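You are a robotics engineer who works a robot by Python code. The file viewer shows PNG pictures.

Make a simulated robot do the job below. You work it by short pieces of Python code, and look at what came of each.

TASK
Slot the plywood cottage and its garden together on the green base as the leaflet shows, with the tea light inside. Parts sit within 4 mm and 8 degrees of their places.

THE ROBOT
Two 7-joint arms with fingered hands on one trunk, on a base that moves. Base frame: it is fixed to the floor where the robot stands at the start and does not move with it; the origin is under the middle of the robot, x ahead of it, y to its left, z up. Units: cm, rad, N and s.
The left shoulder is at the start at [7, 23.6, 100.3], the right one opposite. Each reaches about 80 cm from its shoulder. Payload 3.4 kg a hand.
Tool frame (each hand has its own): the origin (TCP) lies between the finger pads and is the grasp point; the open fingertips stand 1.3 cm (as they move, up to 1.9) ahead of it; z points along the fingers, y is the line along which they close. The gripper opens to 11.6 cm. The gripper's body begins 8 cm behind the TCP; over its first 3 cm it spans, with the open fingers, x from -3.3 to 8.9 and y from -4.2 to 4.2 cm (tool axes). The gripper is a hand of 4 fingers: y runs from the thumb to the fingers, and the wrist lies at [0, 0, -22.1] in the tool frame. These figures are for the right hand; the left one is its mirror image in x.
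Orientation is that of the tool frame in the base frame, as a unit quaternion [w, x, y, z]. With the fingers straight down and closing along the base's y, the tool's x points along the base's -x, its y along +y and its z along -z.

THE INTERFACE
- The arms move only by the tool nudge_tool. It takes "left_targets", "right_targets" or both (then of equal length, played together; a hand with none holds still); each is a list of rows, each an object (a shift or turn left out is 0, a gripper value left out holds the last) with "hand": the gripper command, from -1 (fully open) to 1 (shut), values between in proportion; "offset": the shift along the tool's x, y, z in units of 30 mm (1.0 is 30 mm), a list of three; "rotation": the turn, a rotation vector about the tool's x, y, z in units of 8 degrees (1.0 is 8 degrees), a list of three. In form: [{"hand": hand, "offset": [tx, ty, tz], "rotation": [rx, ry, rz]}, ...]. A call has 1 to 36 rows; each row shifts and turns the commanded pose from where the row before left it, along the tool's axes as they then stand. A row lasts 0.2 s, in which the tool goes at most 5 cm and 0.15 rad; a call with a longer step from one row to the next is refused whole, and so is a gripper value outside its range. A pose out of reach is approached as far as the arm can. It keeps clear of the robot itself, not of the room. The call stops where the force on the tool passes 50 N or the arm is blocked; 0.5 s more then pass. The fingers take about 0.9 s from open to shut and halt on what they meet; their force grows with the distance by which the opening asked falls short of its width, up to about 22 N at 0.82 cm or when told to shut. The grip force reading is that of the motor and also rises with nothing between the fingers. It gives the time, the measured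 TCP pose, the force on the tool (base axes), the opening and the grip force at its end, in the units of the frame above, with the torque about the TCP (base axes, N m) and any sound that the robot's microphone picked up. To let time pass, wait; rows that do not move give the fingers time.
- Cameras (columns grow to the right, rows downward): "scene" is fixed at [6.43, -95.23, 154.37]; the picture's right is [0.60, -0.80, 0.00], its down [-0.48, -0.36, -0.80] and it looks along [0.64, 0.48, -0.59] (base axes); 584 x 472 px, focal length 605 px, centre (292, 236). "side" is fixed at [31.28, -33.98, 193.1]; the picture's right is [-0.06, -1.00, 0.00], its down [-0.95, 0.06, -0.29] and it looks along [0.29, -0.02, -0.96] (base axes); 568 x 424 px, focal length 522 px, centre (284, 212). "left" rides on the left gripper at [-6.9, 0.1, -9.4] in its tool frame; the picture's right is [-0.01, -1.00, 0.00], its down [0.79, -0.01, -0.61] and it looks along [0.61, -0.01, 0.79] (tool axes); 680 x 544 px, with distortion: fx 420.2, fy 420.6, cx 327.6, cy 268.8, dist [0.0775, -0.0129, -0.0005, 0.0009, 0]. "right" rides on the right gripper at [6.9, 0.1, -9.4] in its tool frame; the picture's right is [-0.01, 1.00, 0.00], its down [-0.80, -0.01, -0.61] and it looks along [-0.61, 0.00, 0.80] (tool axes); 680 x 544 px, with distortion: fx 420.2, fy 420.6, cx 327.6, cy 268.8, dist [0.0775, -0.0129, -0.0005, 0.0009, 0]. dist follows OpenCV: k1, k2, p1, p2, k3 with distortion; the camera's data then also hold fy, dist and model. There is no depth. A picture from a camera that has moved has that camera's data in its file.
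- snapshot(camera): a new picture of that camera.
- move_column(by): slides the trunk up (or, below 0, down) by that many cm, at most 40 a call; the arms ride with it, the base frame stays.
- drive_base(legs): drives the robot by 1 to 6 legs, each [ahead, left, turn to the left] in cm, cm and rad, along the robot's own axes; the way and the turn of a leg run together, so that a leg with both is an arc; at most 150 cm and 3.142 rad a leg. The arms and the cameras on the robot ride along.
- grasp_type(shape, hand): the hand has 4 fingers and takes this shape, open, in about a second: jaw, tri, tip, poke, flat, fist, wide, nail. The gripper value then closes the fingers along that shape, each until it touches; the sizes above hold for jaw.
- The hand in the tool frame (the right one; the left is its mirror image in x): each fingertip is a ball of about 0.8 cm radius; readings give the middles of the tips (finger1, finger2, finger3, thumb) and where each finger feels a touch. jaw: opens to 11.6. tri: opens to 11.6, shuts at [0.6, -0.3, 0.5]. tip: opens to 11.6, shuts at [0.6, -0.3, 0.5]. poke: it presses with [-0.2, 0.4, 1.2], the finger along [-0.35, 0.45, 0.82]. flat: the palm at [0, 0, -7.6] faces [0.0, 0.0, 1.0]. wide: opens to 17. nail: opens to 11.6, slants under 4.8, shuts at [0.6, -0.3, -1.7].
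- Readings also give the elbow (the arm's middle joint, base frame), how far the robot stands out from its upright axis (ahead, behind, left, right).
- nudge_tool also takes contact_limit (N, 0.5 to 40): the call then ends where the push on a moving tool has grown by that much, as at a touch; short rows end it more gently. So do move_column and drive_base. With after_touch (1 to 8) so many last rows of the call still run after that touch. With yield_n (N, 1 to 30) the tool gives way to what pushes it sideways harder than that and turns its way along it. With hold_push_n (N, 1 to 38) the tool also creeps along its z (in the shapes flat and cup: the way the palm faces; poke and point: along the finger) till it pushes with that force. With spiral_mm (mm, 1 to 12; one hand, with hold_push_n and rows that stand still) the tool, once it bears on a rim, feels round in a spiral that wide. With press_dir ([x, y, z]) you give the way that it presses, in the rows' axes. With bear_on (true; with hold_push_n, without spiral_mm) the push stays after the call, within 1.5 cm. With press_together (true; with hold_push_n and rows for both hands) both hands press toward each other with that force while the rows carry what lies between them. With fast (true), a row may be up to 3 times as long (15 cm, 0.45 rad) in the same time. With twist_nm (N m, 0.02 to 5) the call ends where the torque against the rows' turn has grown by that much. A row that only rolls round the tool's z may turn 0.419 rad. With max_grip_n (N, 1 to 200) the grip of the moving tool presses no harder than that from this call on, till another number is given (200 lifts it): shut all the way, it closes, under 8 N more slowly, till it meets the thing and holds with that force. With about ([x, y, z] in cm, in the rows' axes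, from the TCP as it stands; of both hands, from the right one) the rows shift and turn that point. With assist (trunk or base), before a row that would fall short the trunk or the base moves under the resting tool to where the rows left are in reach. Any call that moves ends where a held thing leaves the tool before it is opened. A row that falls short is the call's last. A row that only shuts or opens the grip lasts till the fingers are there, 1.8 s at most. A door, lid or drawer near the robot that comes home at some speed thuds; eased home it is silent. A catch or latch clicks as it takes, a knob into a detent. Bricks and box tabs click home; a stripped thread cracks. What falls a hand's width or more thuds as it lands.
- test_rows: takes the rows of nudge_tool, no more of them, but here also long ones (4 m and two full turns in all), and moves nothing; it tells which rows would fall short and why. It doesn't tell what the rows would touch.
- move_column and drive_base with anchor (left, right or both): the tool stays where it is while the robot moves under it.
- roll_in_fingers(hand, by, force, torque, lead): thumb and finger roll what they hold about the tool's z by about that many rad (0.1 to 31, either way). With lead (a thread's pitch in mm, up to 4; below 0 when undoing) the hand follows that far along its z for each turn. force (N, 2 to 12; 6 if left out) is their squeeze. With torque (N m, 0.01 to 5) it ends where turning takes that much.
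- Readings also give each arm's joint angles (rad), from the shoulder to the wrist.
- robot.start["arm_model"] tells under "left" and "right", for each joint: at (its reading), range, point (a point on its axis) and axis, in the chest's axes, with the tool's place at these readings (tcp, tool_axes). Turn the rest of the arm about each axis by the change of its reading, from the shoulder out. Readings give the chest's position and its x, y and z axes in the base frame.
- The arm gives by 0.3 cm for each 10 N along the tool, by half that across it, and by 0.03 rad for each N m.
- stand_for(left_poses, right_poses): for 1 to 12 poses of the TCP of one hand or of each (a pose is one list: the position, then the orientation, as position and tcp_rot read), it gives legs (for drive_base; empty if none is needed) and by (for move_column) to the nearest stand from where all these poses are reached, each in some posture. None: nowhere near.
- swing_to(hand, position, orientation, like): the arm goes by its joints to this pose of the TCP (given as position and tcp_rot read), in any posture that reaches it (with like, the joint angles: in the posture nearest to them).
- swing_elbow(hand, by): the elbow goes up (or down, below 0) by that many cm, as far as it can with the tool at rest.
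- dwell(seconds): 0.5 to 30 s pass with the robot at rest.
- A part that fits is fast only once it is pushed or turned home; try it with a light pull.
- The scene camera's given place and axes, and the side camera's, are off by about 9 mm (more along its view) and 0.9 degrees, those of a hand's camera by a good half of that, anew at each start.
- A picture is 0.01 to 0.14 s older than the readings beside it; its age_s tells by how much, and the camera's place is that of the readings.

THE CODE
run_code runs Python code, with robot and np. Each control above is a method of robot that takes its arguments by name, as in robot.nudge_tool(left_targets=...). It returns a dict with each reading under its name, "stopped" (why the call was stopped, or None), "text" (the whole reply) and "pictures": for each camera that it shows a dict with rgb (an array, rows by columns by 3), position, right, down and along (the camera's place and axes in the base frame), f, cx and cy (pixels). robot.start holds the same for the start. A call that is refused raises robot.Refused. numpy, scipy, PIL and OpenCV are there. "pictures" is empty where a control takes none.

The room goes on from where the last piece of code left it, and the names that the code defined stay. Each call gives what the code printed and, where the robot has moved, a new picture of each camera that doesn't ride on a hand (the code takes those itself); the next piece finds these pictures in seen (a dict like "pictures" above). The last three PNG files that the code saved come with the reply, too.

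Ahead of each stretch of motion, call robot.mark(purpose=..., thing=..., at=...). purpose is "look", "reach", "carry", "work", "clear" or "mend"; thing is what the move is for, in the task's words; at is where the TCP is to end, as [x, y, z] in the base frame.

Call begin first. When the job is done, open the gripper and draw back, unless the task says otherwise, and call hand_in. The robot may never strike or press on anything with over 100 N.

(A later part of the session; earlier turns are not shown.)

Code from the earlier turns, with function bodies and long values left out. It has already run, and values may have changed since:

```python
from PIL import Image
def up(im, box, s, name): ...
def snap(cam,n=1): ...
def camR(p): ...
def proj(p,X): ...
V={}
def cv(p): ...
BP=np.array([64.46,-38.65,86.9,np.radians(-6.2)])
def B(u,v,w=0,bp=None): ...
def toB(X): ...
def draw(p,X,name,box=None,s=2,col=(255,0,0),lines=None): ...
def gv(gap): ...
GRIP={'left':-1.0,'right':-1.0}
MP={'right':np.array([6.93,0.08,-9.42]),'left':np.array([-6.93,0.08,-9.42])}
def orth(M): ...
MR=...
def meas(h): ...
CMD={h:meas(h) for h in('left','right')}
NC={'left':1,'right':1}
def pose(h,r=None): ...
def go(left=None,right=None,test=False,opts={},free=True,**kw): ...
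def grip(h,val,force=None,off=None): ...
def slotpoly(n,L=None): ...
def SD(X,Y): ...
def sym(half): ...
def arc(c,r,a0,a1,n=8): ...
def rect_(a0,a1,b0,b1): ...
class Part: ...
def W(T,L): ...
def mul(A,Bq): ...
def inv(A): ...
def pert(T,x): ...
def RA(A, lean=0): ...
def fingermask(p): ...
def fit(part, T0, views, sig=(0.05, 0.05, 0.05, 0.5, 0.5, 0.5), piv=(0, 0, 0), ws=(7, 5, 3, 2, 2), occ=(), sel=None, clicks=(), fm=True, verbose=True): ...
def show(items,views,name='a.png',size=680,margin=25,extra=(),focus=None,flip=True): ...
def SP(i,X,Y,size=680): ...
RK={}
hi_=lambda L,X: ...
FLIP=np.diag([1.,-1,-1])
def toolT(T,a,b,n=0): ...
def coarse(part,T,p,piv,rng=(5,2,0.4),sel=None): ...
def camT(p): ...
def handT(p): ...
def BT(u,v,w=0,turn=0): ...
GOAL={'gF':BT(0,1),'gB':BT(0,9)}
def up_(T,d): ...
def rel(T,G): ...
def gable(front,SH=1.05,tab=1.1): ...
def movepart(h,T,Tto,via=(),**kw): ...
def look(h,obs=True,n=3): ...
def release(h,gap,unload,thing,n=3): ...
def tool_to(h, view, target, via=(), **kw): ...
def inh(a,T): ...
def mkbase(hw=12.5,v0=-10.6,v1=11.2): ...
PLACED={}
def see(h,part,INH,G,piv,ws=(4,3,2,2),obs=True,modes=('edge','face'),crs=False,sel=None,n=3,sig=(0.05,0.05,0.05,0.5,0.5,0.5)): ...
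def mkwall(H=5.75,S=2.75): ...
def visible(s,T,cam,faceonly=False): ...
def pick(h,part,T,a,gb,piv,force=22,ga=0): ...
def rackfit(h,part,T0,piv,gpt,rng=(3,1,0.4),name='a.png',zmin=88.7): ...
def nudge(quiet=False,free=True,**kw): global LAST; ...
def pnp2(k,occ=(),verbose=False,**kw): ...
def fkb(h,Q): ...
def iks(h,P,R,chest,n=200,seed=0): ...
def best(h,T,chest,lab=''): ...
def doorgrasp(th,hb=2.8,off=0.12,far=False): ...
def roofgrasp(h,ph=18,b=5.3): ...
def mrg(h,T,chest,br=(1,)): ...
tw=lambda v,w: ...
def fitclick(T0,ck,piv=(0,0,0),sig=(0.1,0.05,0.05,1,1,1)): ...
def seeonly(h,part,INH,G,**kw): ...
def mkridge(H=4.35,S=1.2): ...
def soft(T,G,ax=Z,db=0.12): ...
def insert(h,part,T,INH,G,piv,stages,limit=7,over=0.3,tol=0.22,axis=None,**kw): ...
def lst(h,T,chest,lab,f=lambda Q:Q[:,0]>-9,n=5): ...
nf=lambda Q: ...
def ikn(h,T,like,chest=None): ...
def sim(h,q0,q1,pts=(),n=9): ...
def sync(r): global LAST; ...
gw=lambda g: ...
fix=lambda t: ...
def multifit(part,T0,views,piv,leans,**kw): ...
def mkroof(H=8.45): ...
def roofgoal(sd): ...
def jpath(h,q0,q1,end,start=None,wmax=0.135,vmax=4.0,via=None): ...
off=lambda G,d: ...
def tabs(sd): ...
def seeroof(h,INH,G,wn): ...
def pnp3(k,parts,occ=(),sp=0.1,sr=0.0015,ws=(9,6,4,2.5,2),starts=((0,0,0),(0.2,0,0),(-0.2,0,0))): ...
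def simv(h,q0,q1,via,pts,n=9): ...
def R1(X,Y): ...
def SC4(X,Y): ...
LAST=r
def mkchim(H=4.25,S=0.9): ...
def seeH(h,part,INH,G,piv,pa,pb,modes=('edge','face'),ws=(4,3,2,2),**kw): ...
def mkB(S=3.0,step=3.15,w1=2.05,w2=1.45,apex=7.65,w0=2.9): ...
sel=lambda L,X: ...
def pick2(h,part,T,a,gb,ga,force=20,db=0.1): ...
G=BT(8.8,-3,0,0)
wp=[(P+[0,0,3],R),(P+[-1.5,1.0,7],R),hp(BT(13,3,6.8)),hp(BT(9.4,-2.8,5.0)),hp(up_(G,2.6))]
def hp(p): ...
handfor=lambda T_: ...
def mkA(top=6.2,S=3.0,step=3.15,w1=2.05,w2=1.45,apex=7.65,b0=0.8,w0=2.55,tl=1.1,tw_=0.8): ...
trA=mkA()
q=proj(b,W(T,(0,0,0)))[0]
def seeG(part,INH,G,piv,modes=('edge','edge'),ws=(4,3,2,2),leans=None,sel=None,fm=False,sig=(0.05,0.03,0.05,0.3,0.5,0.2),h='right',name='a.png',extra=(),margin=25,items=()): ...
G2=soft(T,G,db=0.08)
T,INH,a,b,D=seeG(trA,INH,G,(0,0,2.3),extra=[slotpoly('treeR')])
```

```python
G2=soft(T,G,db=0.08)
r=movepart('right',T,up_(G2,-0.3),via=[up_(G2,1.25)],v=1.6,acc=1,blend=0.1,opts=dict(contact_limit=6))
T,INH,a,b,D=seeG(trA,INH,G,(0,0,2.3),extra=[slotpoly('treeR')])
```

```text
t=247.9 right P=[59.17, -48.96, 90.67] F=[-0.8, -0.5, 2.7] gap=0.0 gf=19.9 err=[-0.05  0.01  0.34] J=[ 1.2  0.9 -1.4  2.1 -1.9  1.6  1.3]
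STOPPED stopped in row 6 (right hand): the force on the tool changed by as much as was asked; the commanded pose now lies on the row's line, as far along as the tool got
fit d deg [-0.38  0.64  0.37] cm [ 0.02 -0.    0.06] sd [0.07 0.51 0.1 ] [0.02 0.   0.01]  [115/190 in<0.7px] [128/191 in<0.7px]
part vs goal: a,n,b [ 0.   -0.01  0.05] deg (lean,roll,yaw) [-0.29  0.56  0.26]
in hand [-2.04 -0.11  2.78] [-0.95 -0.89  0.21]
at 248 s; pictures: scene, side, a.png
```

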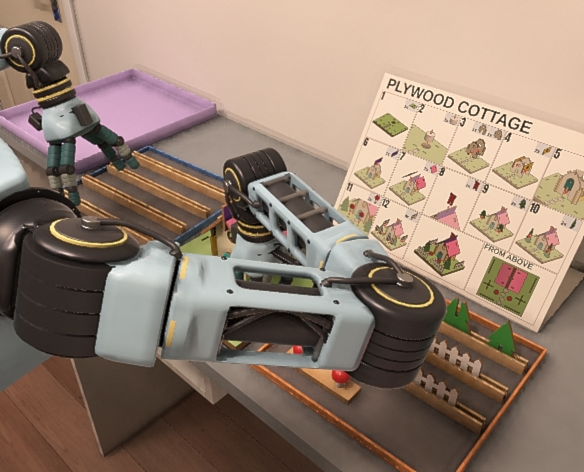

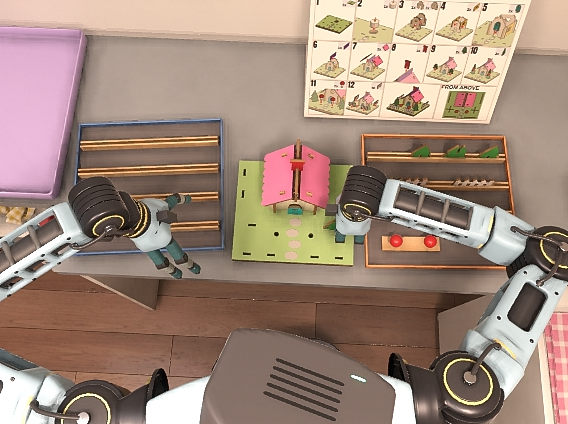

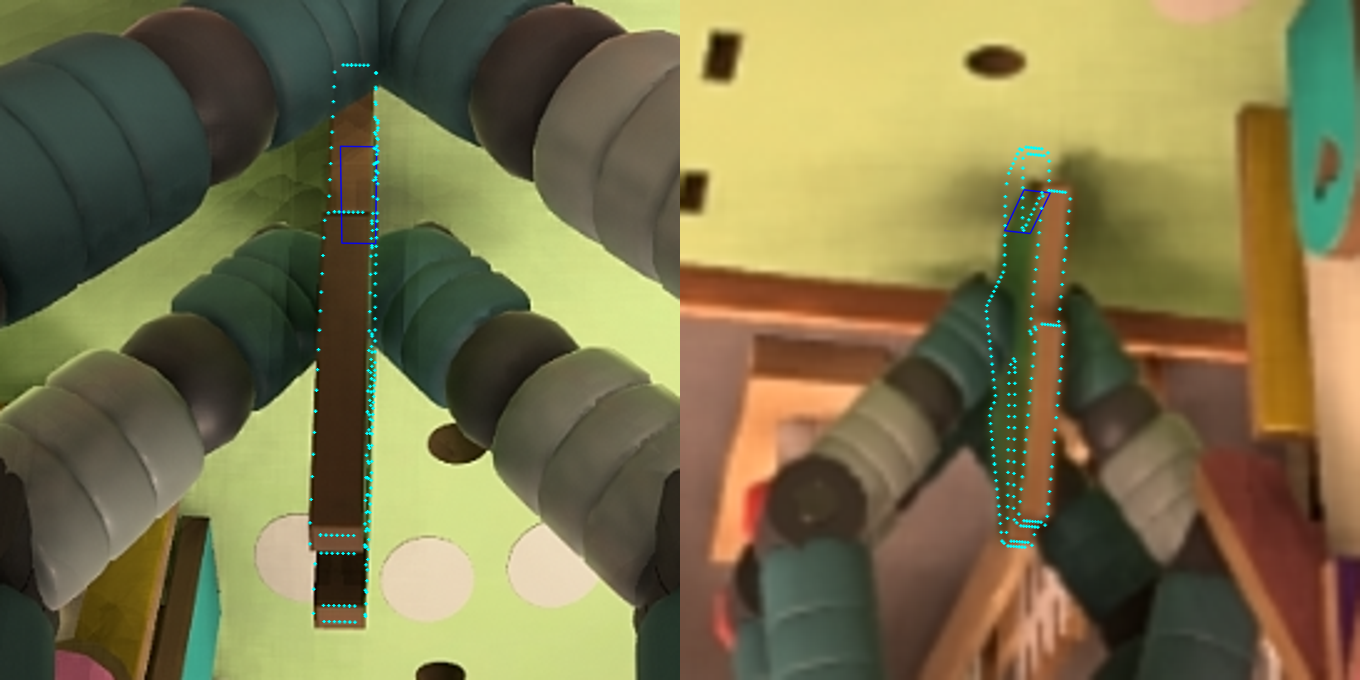

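```python
PLACED['tAR']=(trA,G)
release('right',2.2,0.08,"first tree (slot at top)",n=3)
P,R=pose('right'); Tg=toolT(RK['A2'],-1.9,2.75); Tg=(Tg[0],RA(RK['A2'][1][:,0])@FLIP)
robot.mark(purpose="reach",thing="second tree (slot at top)",at=list(Tg[0]))
r=go(right=[(P+[0,0,6.0],R),(P+[3,-6,8.0],R,gv(3.2)),(Tg[0]+[-0.5,0.8,7.8],Tg[1]),(Tg[0]+[0,0,4.8],Tg[1])])
V['ob']=snap('left',3); b=pnp2('ob',[]); Tt=fit(trA,G,[(b,'edge')],piv=(0,0,0),sig=(0.03,0.02,0.02,0.05,0.05,0.05),ws=(3,2),fm=False,sel=lambda L,X:L[:,2]>0.7); rel(Tt,G)
V['side3']=snap('side',3); show([(trA,G)],[b,cv('side3')],size=560,margin=20,name='a.png')
T1,a=rackfit('right',trA,RK['A2'],(0,0,3),(0,0,2.75),name='b.png')
```

```text
t=252.2 right P=[74.12, -72.3, 95.14] F=[0.3, 1.0, 0.8] gap=3.13 gf=0.1 err=[-0.06 -0.18 -0.02] J=[ 1.3  1.  -1.2  1.3 -1.8  1.6  0.4]
fit d deg [-0.71  0.52  0.16] cm [ 0.01 -0.05 -0.03] sd [0.37 0.73 0.41] [0.05 0.02 0.03]  [136/183 in<0.7px]
part vs goal: a,n,b [ 0.01 -0.05 -0.03] deg (lean,roll,yaw) [-0.71  0.52  0.16]
coarse [0.2  1.   0.18]
fit d deg [ 0.36 -0.05 -1.18] cm [ 0.23 -0.04  0.25] sd [0.07 0.11 0.1 ] [0.01 0.   0.03]  [130/171 in<0.7px]
grasp in tool [ 1.93 -0.11  4.55] [ 0.04  0.59 -0.16]
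at 252 s; pictures: scene, side, a.png, b.png
```

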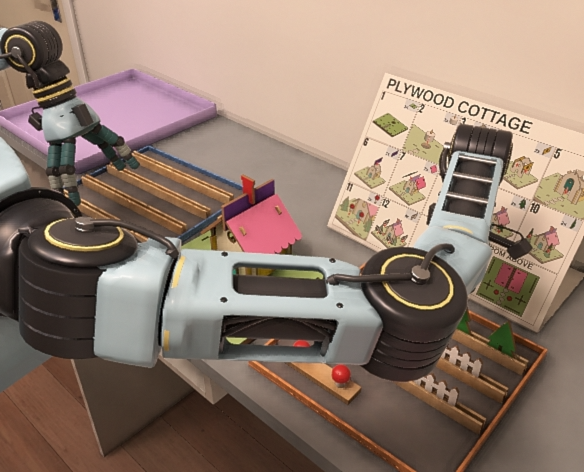

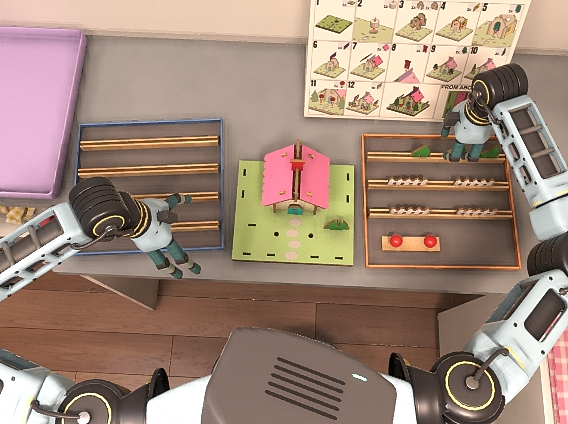

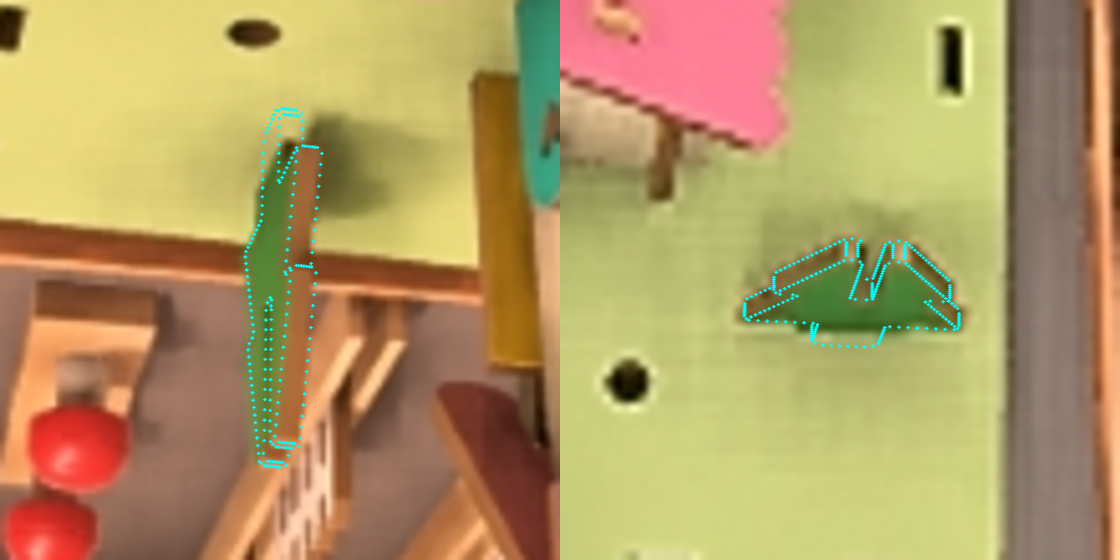

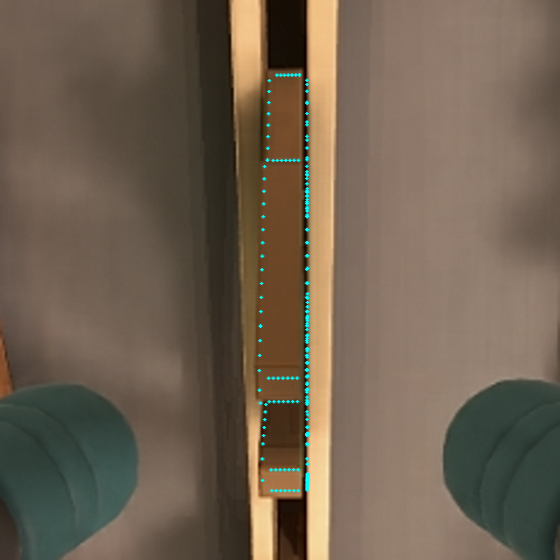

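```python
trA=mkA(top=6.3,apex=8.05,w1=2.12,w2=1.5,w0=2.68,b0=0.8,step=3.2,S=3.05); PLACED['tAR']=(trA,GOAL['tAR'])
T0=(np.r_[T1[0][:2],87.62],T1[1])
T1=fit(trA,T0,[(a,'edge')],piv=(0,0,3),sig=(0.01,0.002,0.01,0.3,0.1,0.03),ws=(6,4,3,2),sel=lambda L,X:X[:,2]>88.3); print(T1[0])
show([(trA,T1)],[a],size=560,margin=30,name='a.png')
T1=(np.r_[T1[0][:2],87.55],T1[1])
a_=pick2('right',trA,T1,a,2.7,-1.9)
T2=fit(trA,T1,[(a_,'edge')],piv=(0,0,3),sig=(0.01,0.002,0.01,0.3,0.2,0.06),ws=(5,3,2),sel=lambda L,X:X[:,2]>88.3)
print(mul(inv(handT(a_)),(W(T2,(-1.9,0,2.75)),T2[1]))[0])
show([(trA,T2)],[a_],size=560,margin=50,name='b.png')
```

```text
fit d deg [ 0.03  0.24 -0.04] cm [-0.09  0.    0.  ] sd [0.06 0.09 0.09] [0.01 0.   0.02]  [157/184 in<0.7px]
[ 74.19 -74.17  87.62]
t=254.7 right P=[74.44, -72.23, 90.13] F=[-1.3, 0.0, -0.1] gap=3.13 gf=0.1 err=[ 0.13 -0.15 -0.05] J=[ 1.2  0.9 -1.3  1.2 -1.8  1.5  0.3]
grasp point in tool [-0.03  0.07 -0.01]
fit d deg [-0.75  0.06 -0.38] cm [0.09 0.03 0.12] sd [0.15 0.11 0.29] [0.02 0.01 0.02]  [62/97 in<0.7px]
[ 0.07  0.03 -0.19]
at 255 s; pictures: scene, side, a.png, b.png
```

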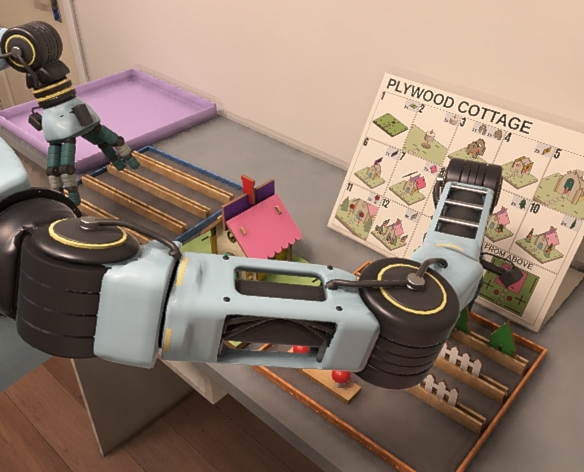

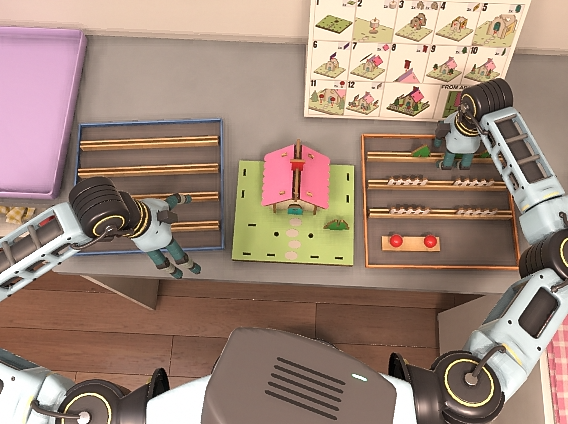

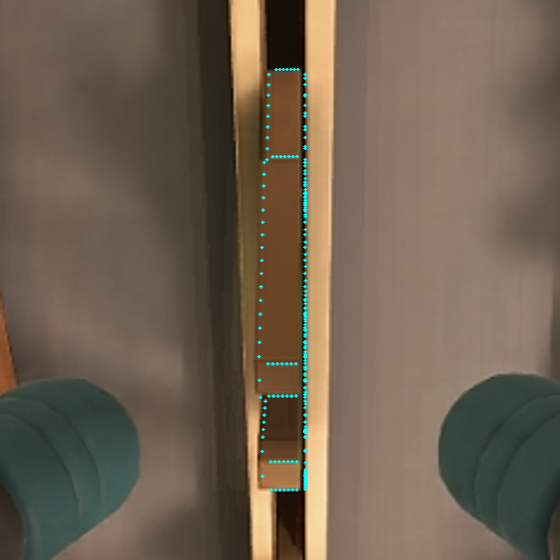

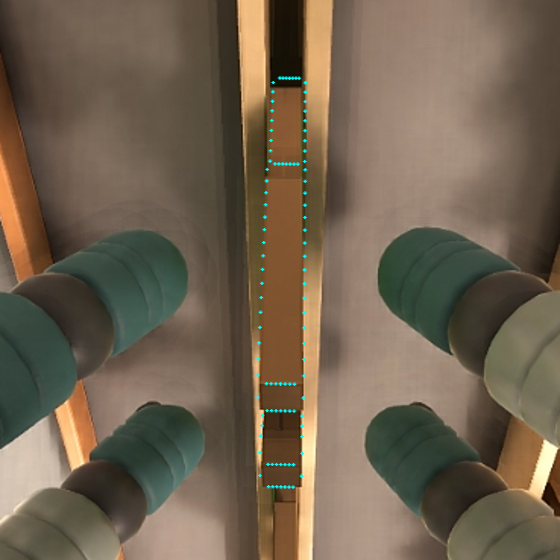

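```python
V['g']=snap('right',3); a_=cv('g'); print(handT(a_)[0],CMD['right'][0])
T2=fit(trA,T1,[(a_,'edge')],piv=(0,0,3),sig=(0.01,0.002,0.01,0.3,0.2,0.06),ws=(5,3,2),sel=lambda L,X:X[:,2]>88.3)
print(T2[0],mul(inv(handT(a_)),(W(T2,(-1.9,0,2.75)),T2[1]))[0])
show([(trA,T2)],[a_],size=560,margin=50,name='b.png')
```

```text
[ 74.39 -72.31  90.24] [ 74.26 -72.13  90.21]
fit d deg [-0.78  0.05 -0.34] cm [0.1  0.03 0.12] sd [0.14 0.11 0.28] [0.02 0.01 0.02]  [61/97 in<0.7px]
[ 74.17 -74.26  87.67] [ 0.07  0.03 -0.19]
at 255 s; pictures: b.png
```

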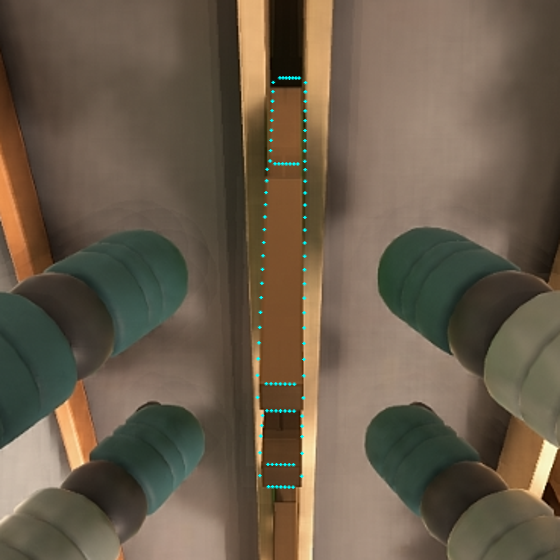

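```python
r=grip('right',1.0,20); assert r['right_gripper_force']>10
V['g']=snap('right',3); a=cv('g')
T=fit(trA,(np.r_[T2[0][:2],87.6],T2[1]),[(a,'edge')],piv=(0,0,3),sig=(0.03,0.002,0.02,0.1,0.2,0.03),ws=(5,3,2),sel=lambda L,X:X[:,2]>88.7); INH=inh(a,T)
show([(trA,T)],[a],size=560,margin=50,name='b.png')
G=BT(-8.8,-3,0,0); GOAL['tAL']=G
INH=(INH[0]*[1,0,1],FLIP.copy())
P,R=pose('right'); wp=[(P+[0,0,3],R),(P+[-2.5,0.5,8.5],R),handfor(BT(14,-6.3,9.0)),handfor(BT(-4,-7.3,8)),handfor(BT(-8.9,-4.2,5.2)),handfor(up_(G,2.6))]
go(right=wp,test=True)
```

```text
t=256.6 right P=[74.44, -72.2, 90.12] F=[-0.2, -0.6, 0.0] gap=0.05 gf=19.9 err=[ 0.1  -0.09 -0.05] J=[ 1.2  0.9 -1.3  1.2 -1.8  1.5  0.3]
  tips [[1.85, 0.81, 0.43], [-1.93, 0.65, 0.41], [-1.91, -0.37, 0.41], [1.8, -0.6, 0.41]]
fit d deg [ 2.18 -0.01 -3.09] cm [0.02 0.09 0.  ] sd [0.12 0.11 0.18] [0.01 0.01 0.03]  [43/123 in<0.7px]
in hand [ 2.   -0.14  2.64] [ 1.59 -0.37  3.59]
18 every row is in reach
right fingertips at the last pose, as now bent (base frame): [[60.5, -29.3, 92.6], [61.1, -25.6, 92.6], [62.1, -25.7, 92.6], [61.9, -29.4, 92.6]]
at 257 s; pictures: scene, side, b.png
```

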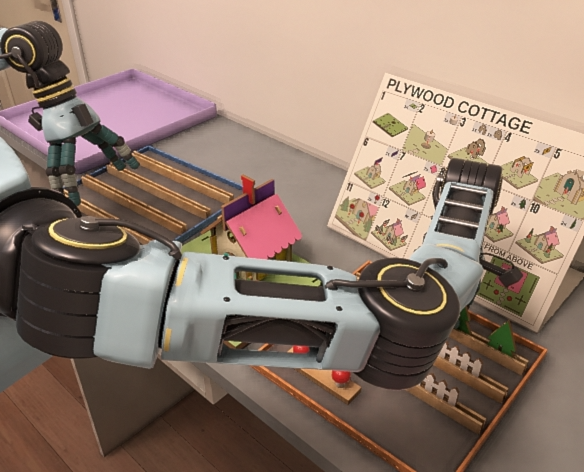

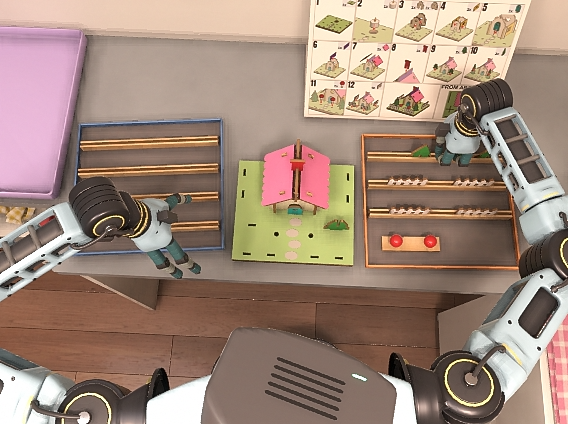

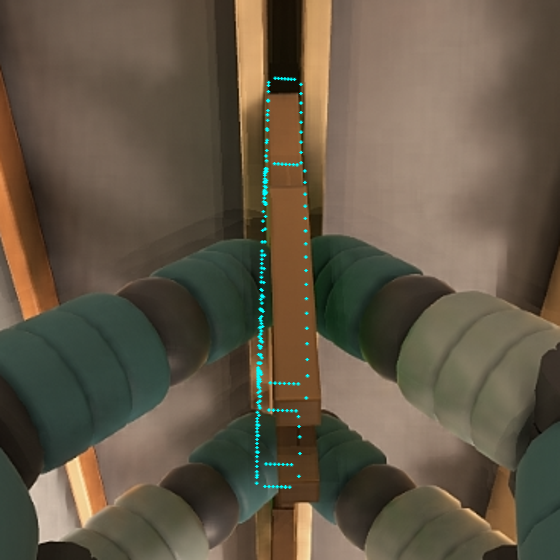

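```python
Pl,Rl=pose('left'); print([np.round(Pl+Rl@np.array(t),1) for t in LAST['left_fingertips']])
INH=(np.array([1.8,0,2.64]),FLIP.copy())
wp=[(P+[0,0,3],R),(P+[-2.5,0.5,8.5],R),handfor(BT(14,-6.3,9.0)),handfor(BT(-3,-7.3,7.5)),handfor(BT(-8.8,-4.2,4.8)),handfor(up_(G,2.6))]
robot.mark(purpose="carry",thing="second tree (slot at top)",at=list(handfor(G)[0]))
r=go(right=wp)
T,INH,a,b,D=seeG(trA,INH,G,(0,0,2.2),leans=[-3,-1.5,0,1.5,3],ws=(7,5,3,2,2),extra=[slotpoly('treeL')])
```

```text
[array([ 49.2, -16.6, 101.4]), array([ 49.7, -20.1, 102.9]), array([ 62.8, -18.5, 102.8]), array([ 62.4, -14.9, 101.5])]
t=261.1 right P=[61.63, -27.56, 92.74] F=[0.3, 0.2, 0.6] gap=0.04 gf=20.7 err=[-0.04  0.19 -0.34] J=[ 1.3  0.1 -1.5  1.5 -1.8  1.6  1.5]
multifit inliers 274 from lean 1.5
part vs goal: a,n,b [-0.2   0.03  2.32] deg (lean,roll,yaw) [3.12 0.06 1.37]
in hand [ 1.77 -0.04  2.63] [ 3.   -0.2  -1.27]
at 261 s; pictures: scene, side, a.png
```

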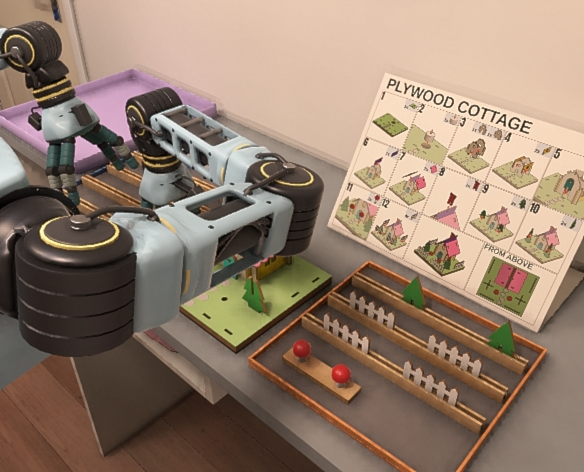

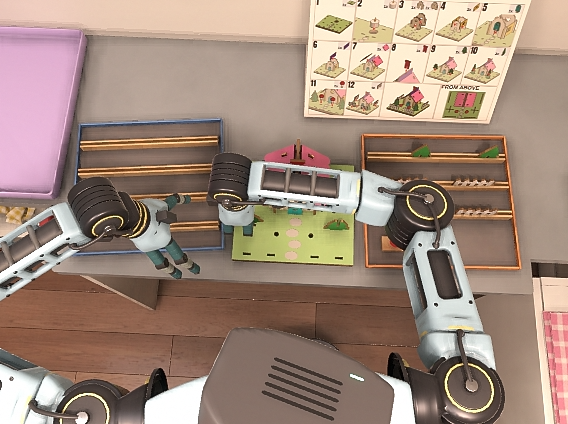

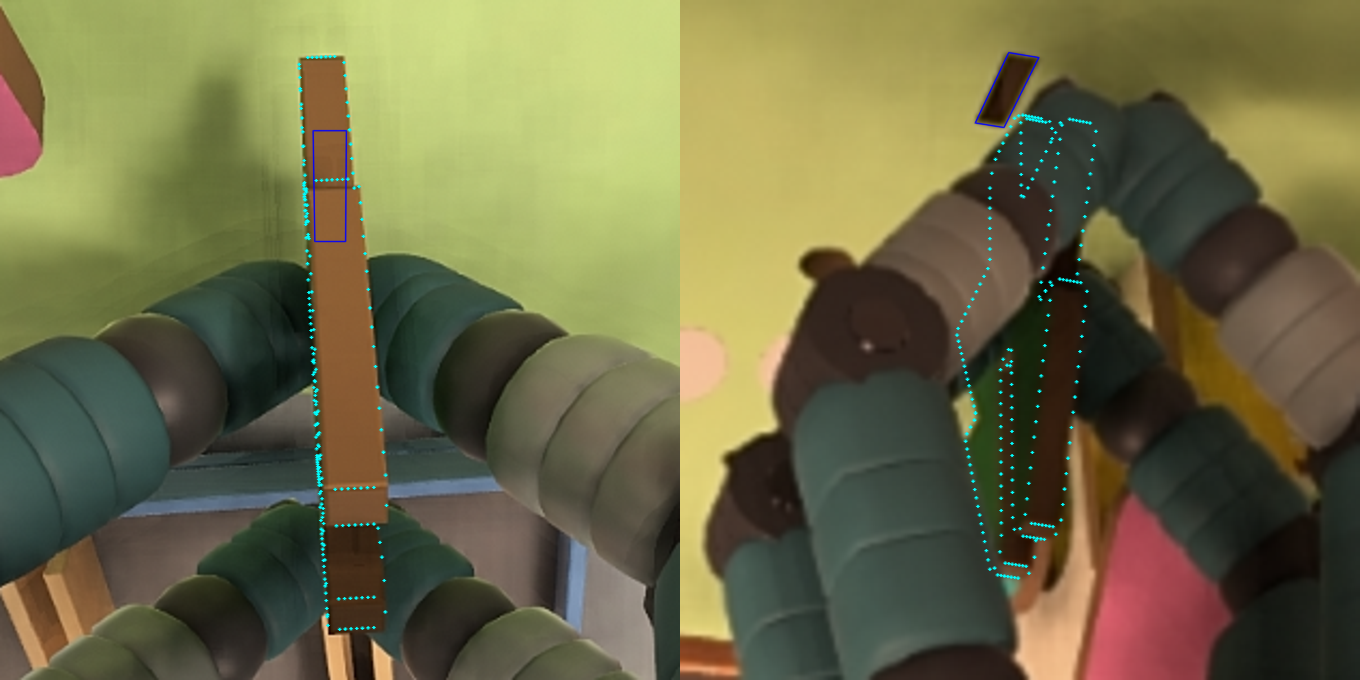

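```python
pt,Tp=PLACED['rL']; X=toB(W(Tp,np.c_[pt.pts[:,0],np.full(len(pt.pts),0.25),pt.pts[:,1]])); X2=toB(W(Tp,np.c_[pt.pts[:,0],np.full(len(pt.pts),-0.25),pt.pts[:,1]]))
for Y in (X,X2): print(Y.min(0),Y.max(0))
V['scene4']=snap('scene',4); V['side4']=snap('side',4); s4=cv('scene4'); d4=cv('side4')
Hl=handT(cv('ob')); Hr=handT(cv('g'))
def boxl(H,xr,yr,zr):
    c=[(x,y,z) for x in xr for y in yr for z in zr]; E=[(0,1),(2,3),(4,5),(6,7),(0,2),(1,3),(4,6),(5,7),(0,4),(1,5),(2,6),(3,7)]
    return [W(H,np.array([c[i],c[j]],float)) for i,j in E]
q=proj(s4,W(Hl,(-6.9,0,-10)))[0]; i1=draw(s4,None,None,(int(q[0]-30),int(q[1]-35),int(q[0]+40),int(q[1]+35)),9,lines=boxl(Hl,(-8.9,-5.5),(-1.5,1.5),(-12,-8)))
q=proj(s4,W(Hr,(6.9,0,-10)))[0]; i2=draw(s4,None,None,(int(q[0]-35),int(q[1]-35),int(q[0]+35),int(q[1]+35)),9,lines=boxl(Hr,(8.9,5.5),(-1.5,1.5),(-12,-8)))
Image.fromarray(np.hstack([i1,i2])).save('a.png'); Image.fromarray(V['ob']['rgb']).save('b.png')
```

```text
[-6.39 -0.6   5.39] [-0.4  10.6  11.38]
[-6.74 -0.6   5.75] [-0.75 10.6  11.74]
at 261 s; pictures: a.png, b.png
```

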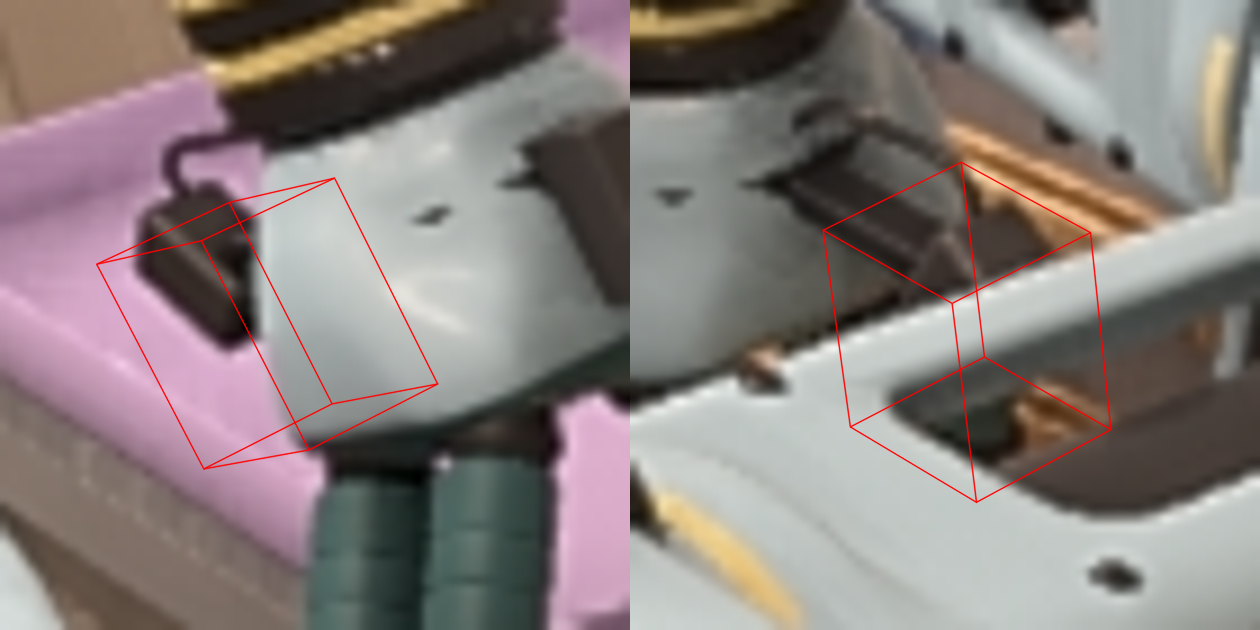

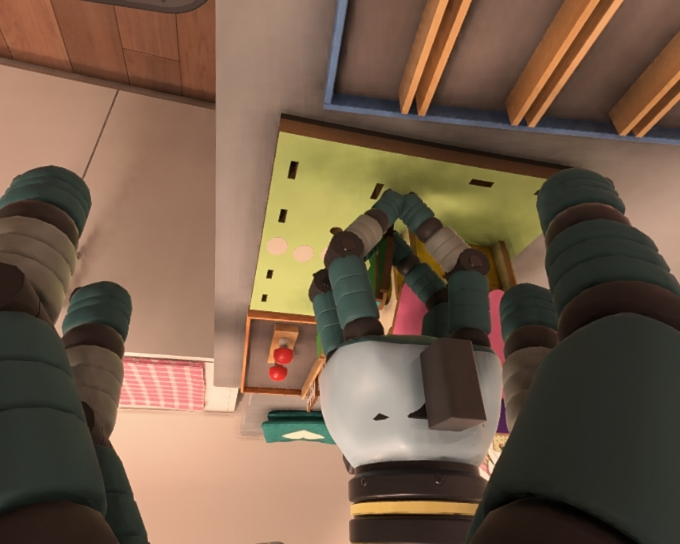

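```python
G2=soft(T,G,db=0.08)
r=movepart('right',T,up_(G2,1.35),via=[up_(G2,1.8)],v=2.5,acc=1,blend=0.1,opts=dict(contact_limit=4))
T,INH,a,b,D=seeG(trA,INH,G,(0,0,2.2),extra=[slotpoly('treeL')])
```

```text
t=262.0 right P=[61.81, -27.8, 91.88] F=[-0.1, 0.0, 0.3] gap=0.04 gf=19.8 err=[-0.01  0.06 -0.12] J=[ 1.3  0.1 -1.5  1.5 -1.8  1.6  1.5]
fit d deg [-0.16  0.65  0.19] cm [ 0.03 -0.01  0.11] sd [0.04 0.08 0.07] [0.   0.   0.01]  [162/215 in<0.7px] [97/235 in<0.7px]
part vs goal: a,n,b [0.02 0.06 1.62] deg (lean,roll,yaw) [-0.1   0.72  0.11]
in hand [ 1.78 -0.02  2.52] [ 2.83 -0.85 -1.47]
at 262 s; pictures: scene, side, a.png
```

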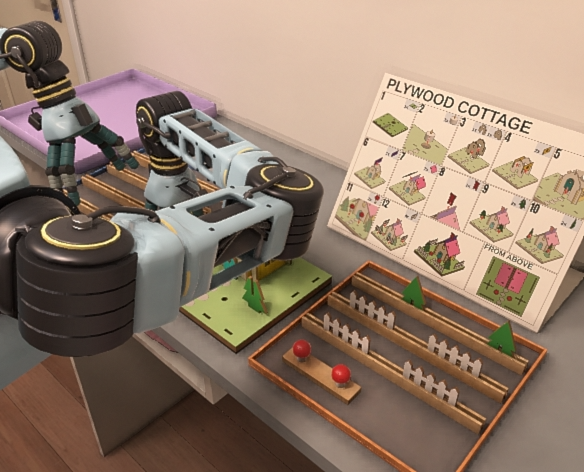

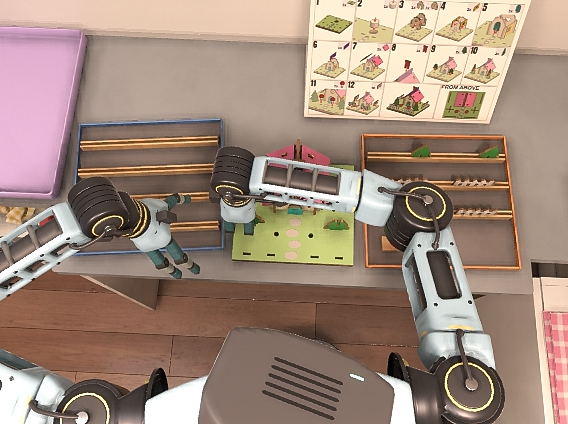

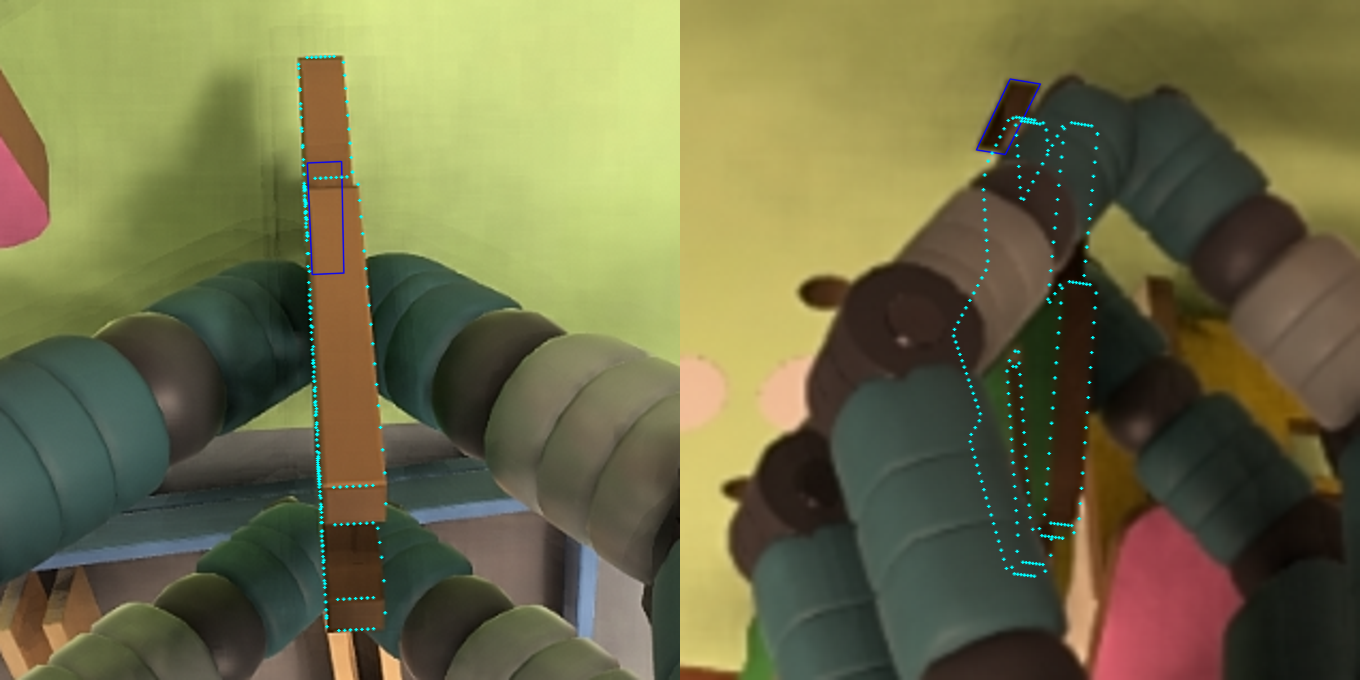

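```python
G2=soft(T,G,db=0.08)
r=movepart('right',T,up_(G2,-0.3),via=[up_(G2,1.25)],v=1.6,acc=1,blend=0.1,opts=dict(contact_limit=6))
T,INH,a,b,D=seeG(trA,INH,G,(0,0,2.2),extra=[slotpoly('treeL')])
```

```text
t=264.2 right P=[61.72, -27.85, 90.35] F=[-0.8, 0.0, 2.9] gap=0.05 gf=19.6 err=[0.05 0.01 0.21] J=[ 1.3  0.1 -1.5  1.4 -1.8  1.6  1.5]
STOPPED stopped in row 6 (right hand): the force on the tool changed by as much as was asked; the commanded pose now lies on the row's line, as far along as the tool got
fit d deg [-0.38  0.99 -0.5 ] cm [0.04 0.01 0.08] sd [0.04 0.08 0.06] [0.   0.   0.01]  [177/198 in<0.7px] [66/201 in<0.7px]
part vs goal: a,n,b [ 0.02 -0.02  0.04] deg (lean,roll,yaw) [-0.24  1.17 -0.42]
in hand [ 1.78 -0.02  2.45] [ 2.43 -1.84 -0.99]
at 264 s; pictures: scene, side, a.png
```

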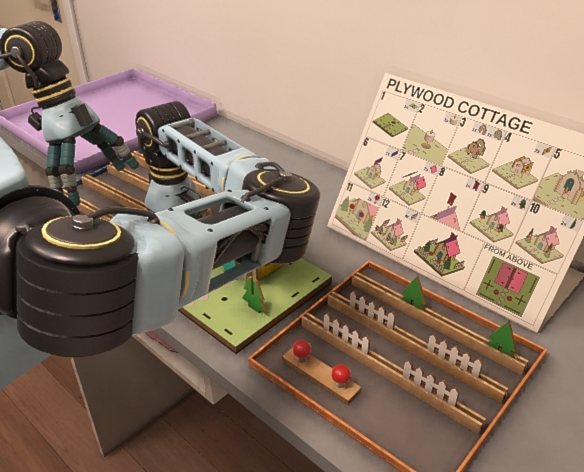

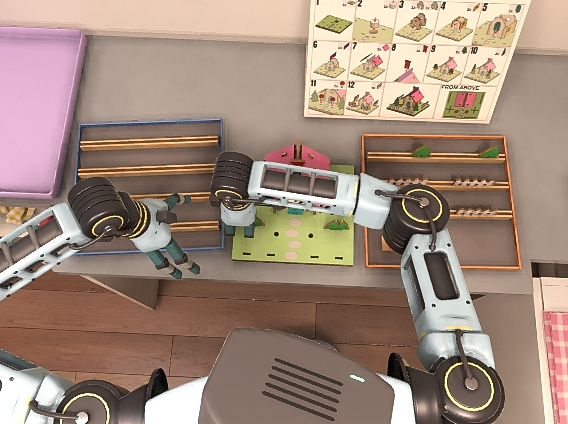

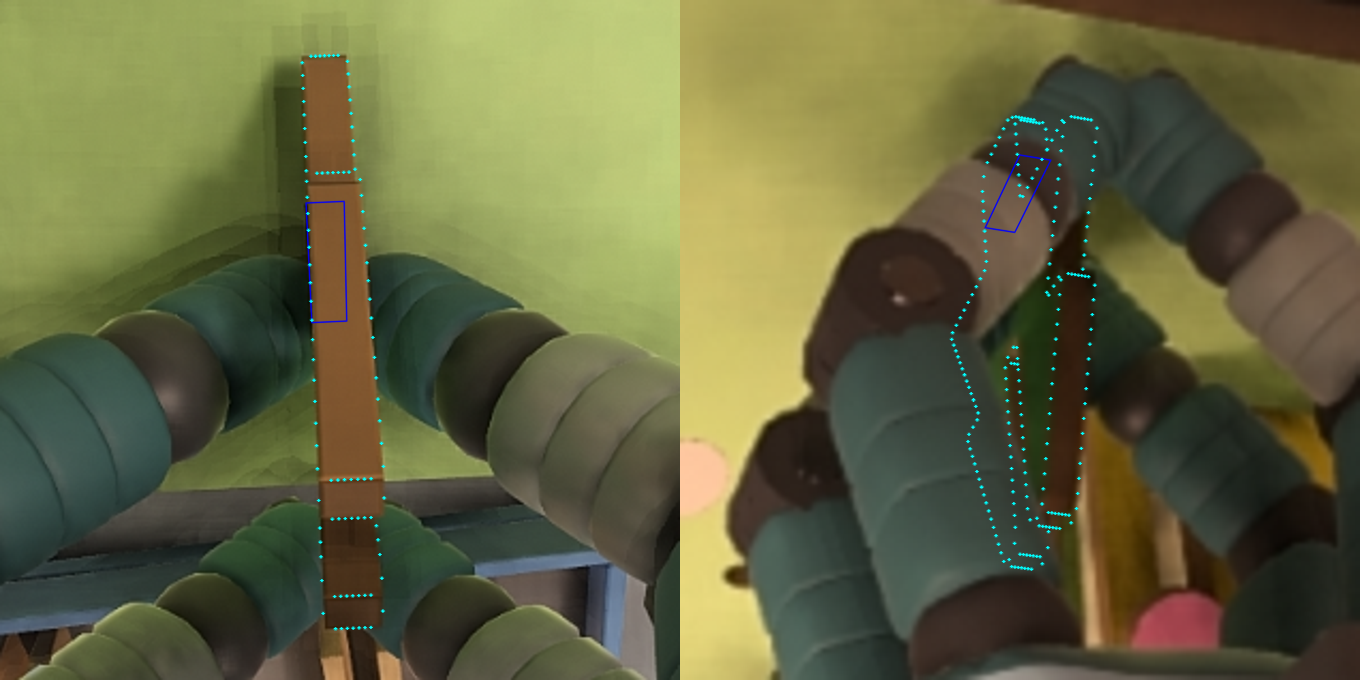

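```python
PLACED['tAL']=(trA,G)
trB=Part([sym([(0,3.05),(0.26,3.05),(0.26,0.25),(0.42,0),(1.0,0),(1.0,0.8),(2.68,0.8),(1.5,3.2),(2.12,3.2),(0,7.8)])],t=0.5)
release('right',2.2,0.08,"second tree (slot at top)",n=3)
P,R=pose('right'); Tb=(np.r_[RK['B1'][0][:2]+[0.15,-0.1],86.5],RA(RK['B1'][1][:,0])); Tg=toolT(Tb,-3.32,4.2)
wp=[(P+[0,0,6.3],R),(B(-5,-7.5,10.5),R,gv(3.2)),(B(11,-7,10.8),Tg[1]),(Tg[0]+[-2,1.0,7.3],Tg[1]),(Tg[0]+[0,0,4.8],Tg[1])]
go(right=wp,test=True)
robot.mark(purpose="reach",thing="first crossing tree (slot from below)",at=list(Tg[0]))
r=go(right=wp)
V['ob']=snap('left',3); b=pnp2('ob',[]); Tt=fit(trA,G,[(b,'edge')],piv=(0,0,0),sig=(0.03,0.02,0.02,0.05,0.05,0.05),ws=(3,2),fm=False,sel=lambda L,X:L[:,2]>0.7); rel(Tt,G)
V['side3']=snap('side',3); show([(trA,G)],[b,cv('side3')],size=560,margin=20,name='a.png')
T1,a=rackfit('right',trB,Tb,(0,0,4),(-1.42,0,4.2),name='b.png')
```

```text
16 every row is in reach
right fingertips at the last pose, as now bent (base frame): [[72.8, -65.3, 95.0], [73.0, -61.5, 95.1], [76.8, -61.8, 95.1], [76.6, -65.6, 95.1]]
t=270.2 right P=[74.64, -63.64, 95.48] F=[0.4, -0.2, -0.7] gap=3.4 gf=0.0 err=[-0.25 -0.07  0.03] J=[ 1.4  0.9 -1.4  1.4 -1.7  1.6  0.6]
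fit d deg [ 0.14 -0.03  0.13] cm [ 0.04  0.   -0.04] sd [0.26 0.52 0.25] [0.04 0.02 0.03]  [145/194 in<0.7px]
part vs goal: a,n,b [ 0.04  0.   -0.04] deg (lean,roll,yaw) [ 0.14 -0.03  0.13]
coarse [-0.6  -1.   -0.05]
fit d deg [ 0.59 -0.01  1.04] cm [-0.1  -0.03  0.14] sd [0.13 0.07 0.17] [0.02 0.01 0.05]  [100/152 in<0.7px]
grasp in tool [ 1.73 -0.31  4.8 ] [ 0.26 -0.16 -0.33]
at 270 s; pictures: scene, side, a.png, b.png
```

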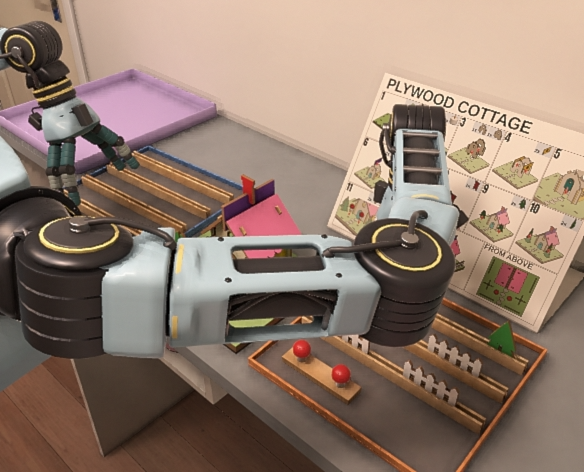

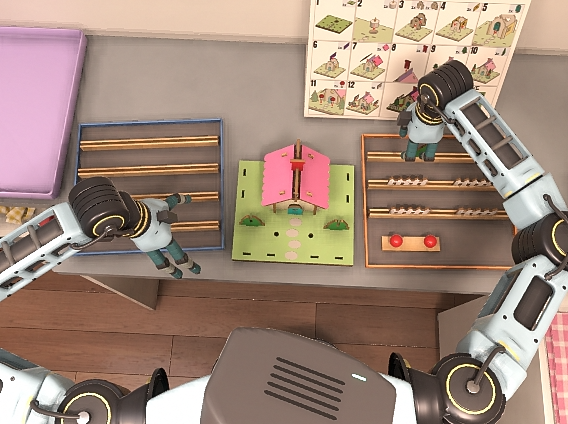

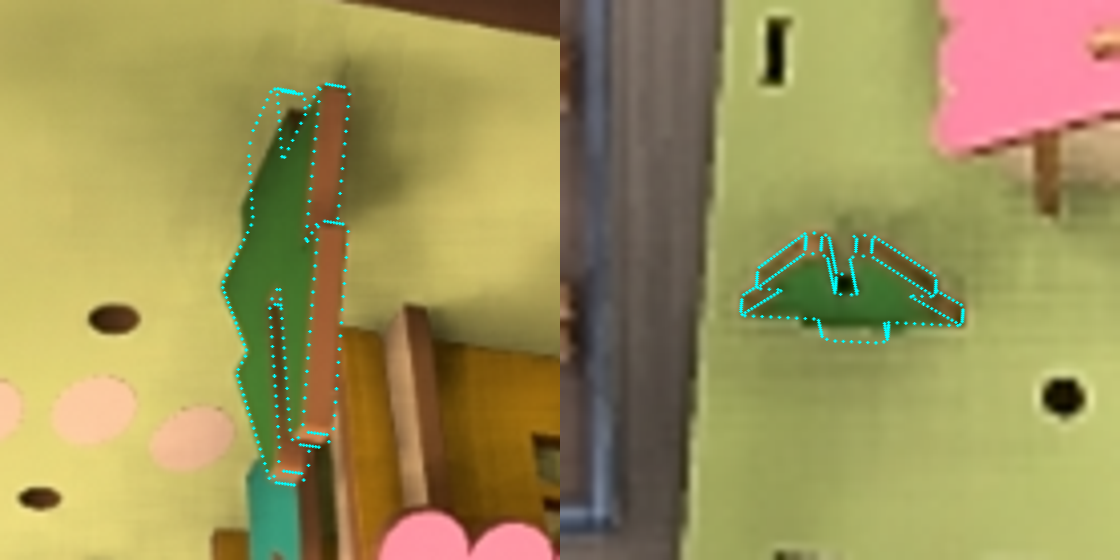

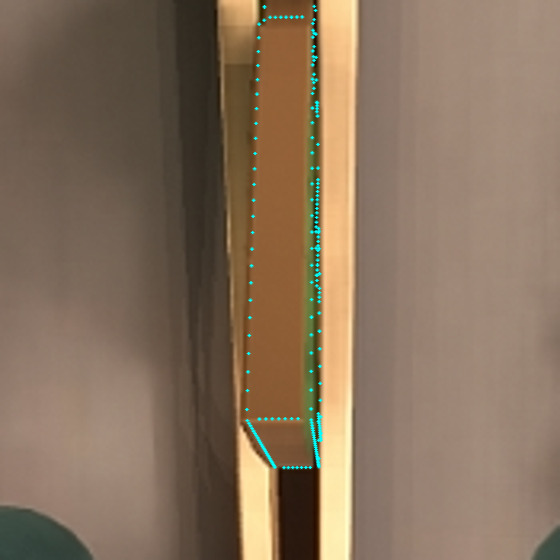

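```python
T1=(T1[0]+[0,0,-0.08],T1[1])
a_=pick2('right',trB,T1,a,4.2,-3.32)
T2=fit(trB,T1,[(a_,'edge')],piv=(0,0,4),sig=(0.01,0.002,0.01,0.3,0.2,0.06),ws=(7,5,3,2),sel=lambda L,X:X[:,2]>88.3)
print(T2[0],mul(inv(handT(a_)),(W(T2,(-3.32,0,4.2)),T2[1]))[0])
show([(trB,T2)],[a_],size=560,margin=50,name='b.png')
```

```text
t=272.7 right P=[75.01, -63.45, 90.69] F=[-0.1, -0.1, 0.3] gap=3.4 gf=0.1 err=[ 0.03 -0.16  0.01] J=[ 1.3  0.8 -1.4  1.3 -1.7  1.5  0.6]
grasp point in tool [-0.25  0.13 -0.09]
fit d deg [-0.61 -0.12  0.3 ] cm [0.14 0.1  0.16] sd [0.2  0.11 0.47] [0.01 0.01 0.03]  [48/74 in<0.7px]
[ 74.61 -66.82  86.72] [-0.11  0.05 -0.25]
at 273 s; pictures: scene, side, b.png
```

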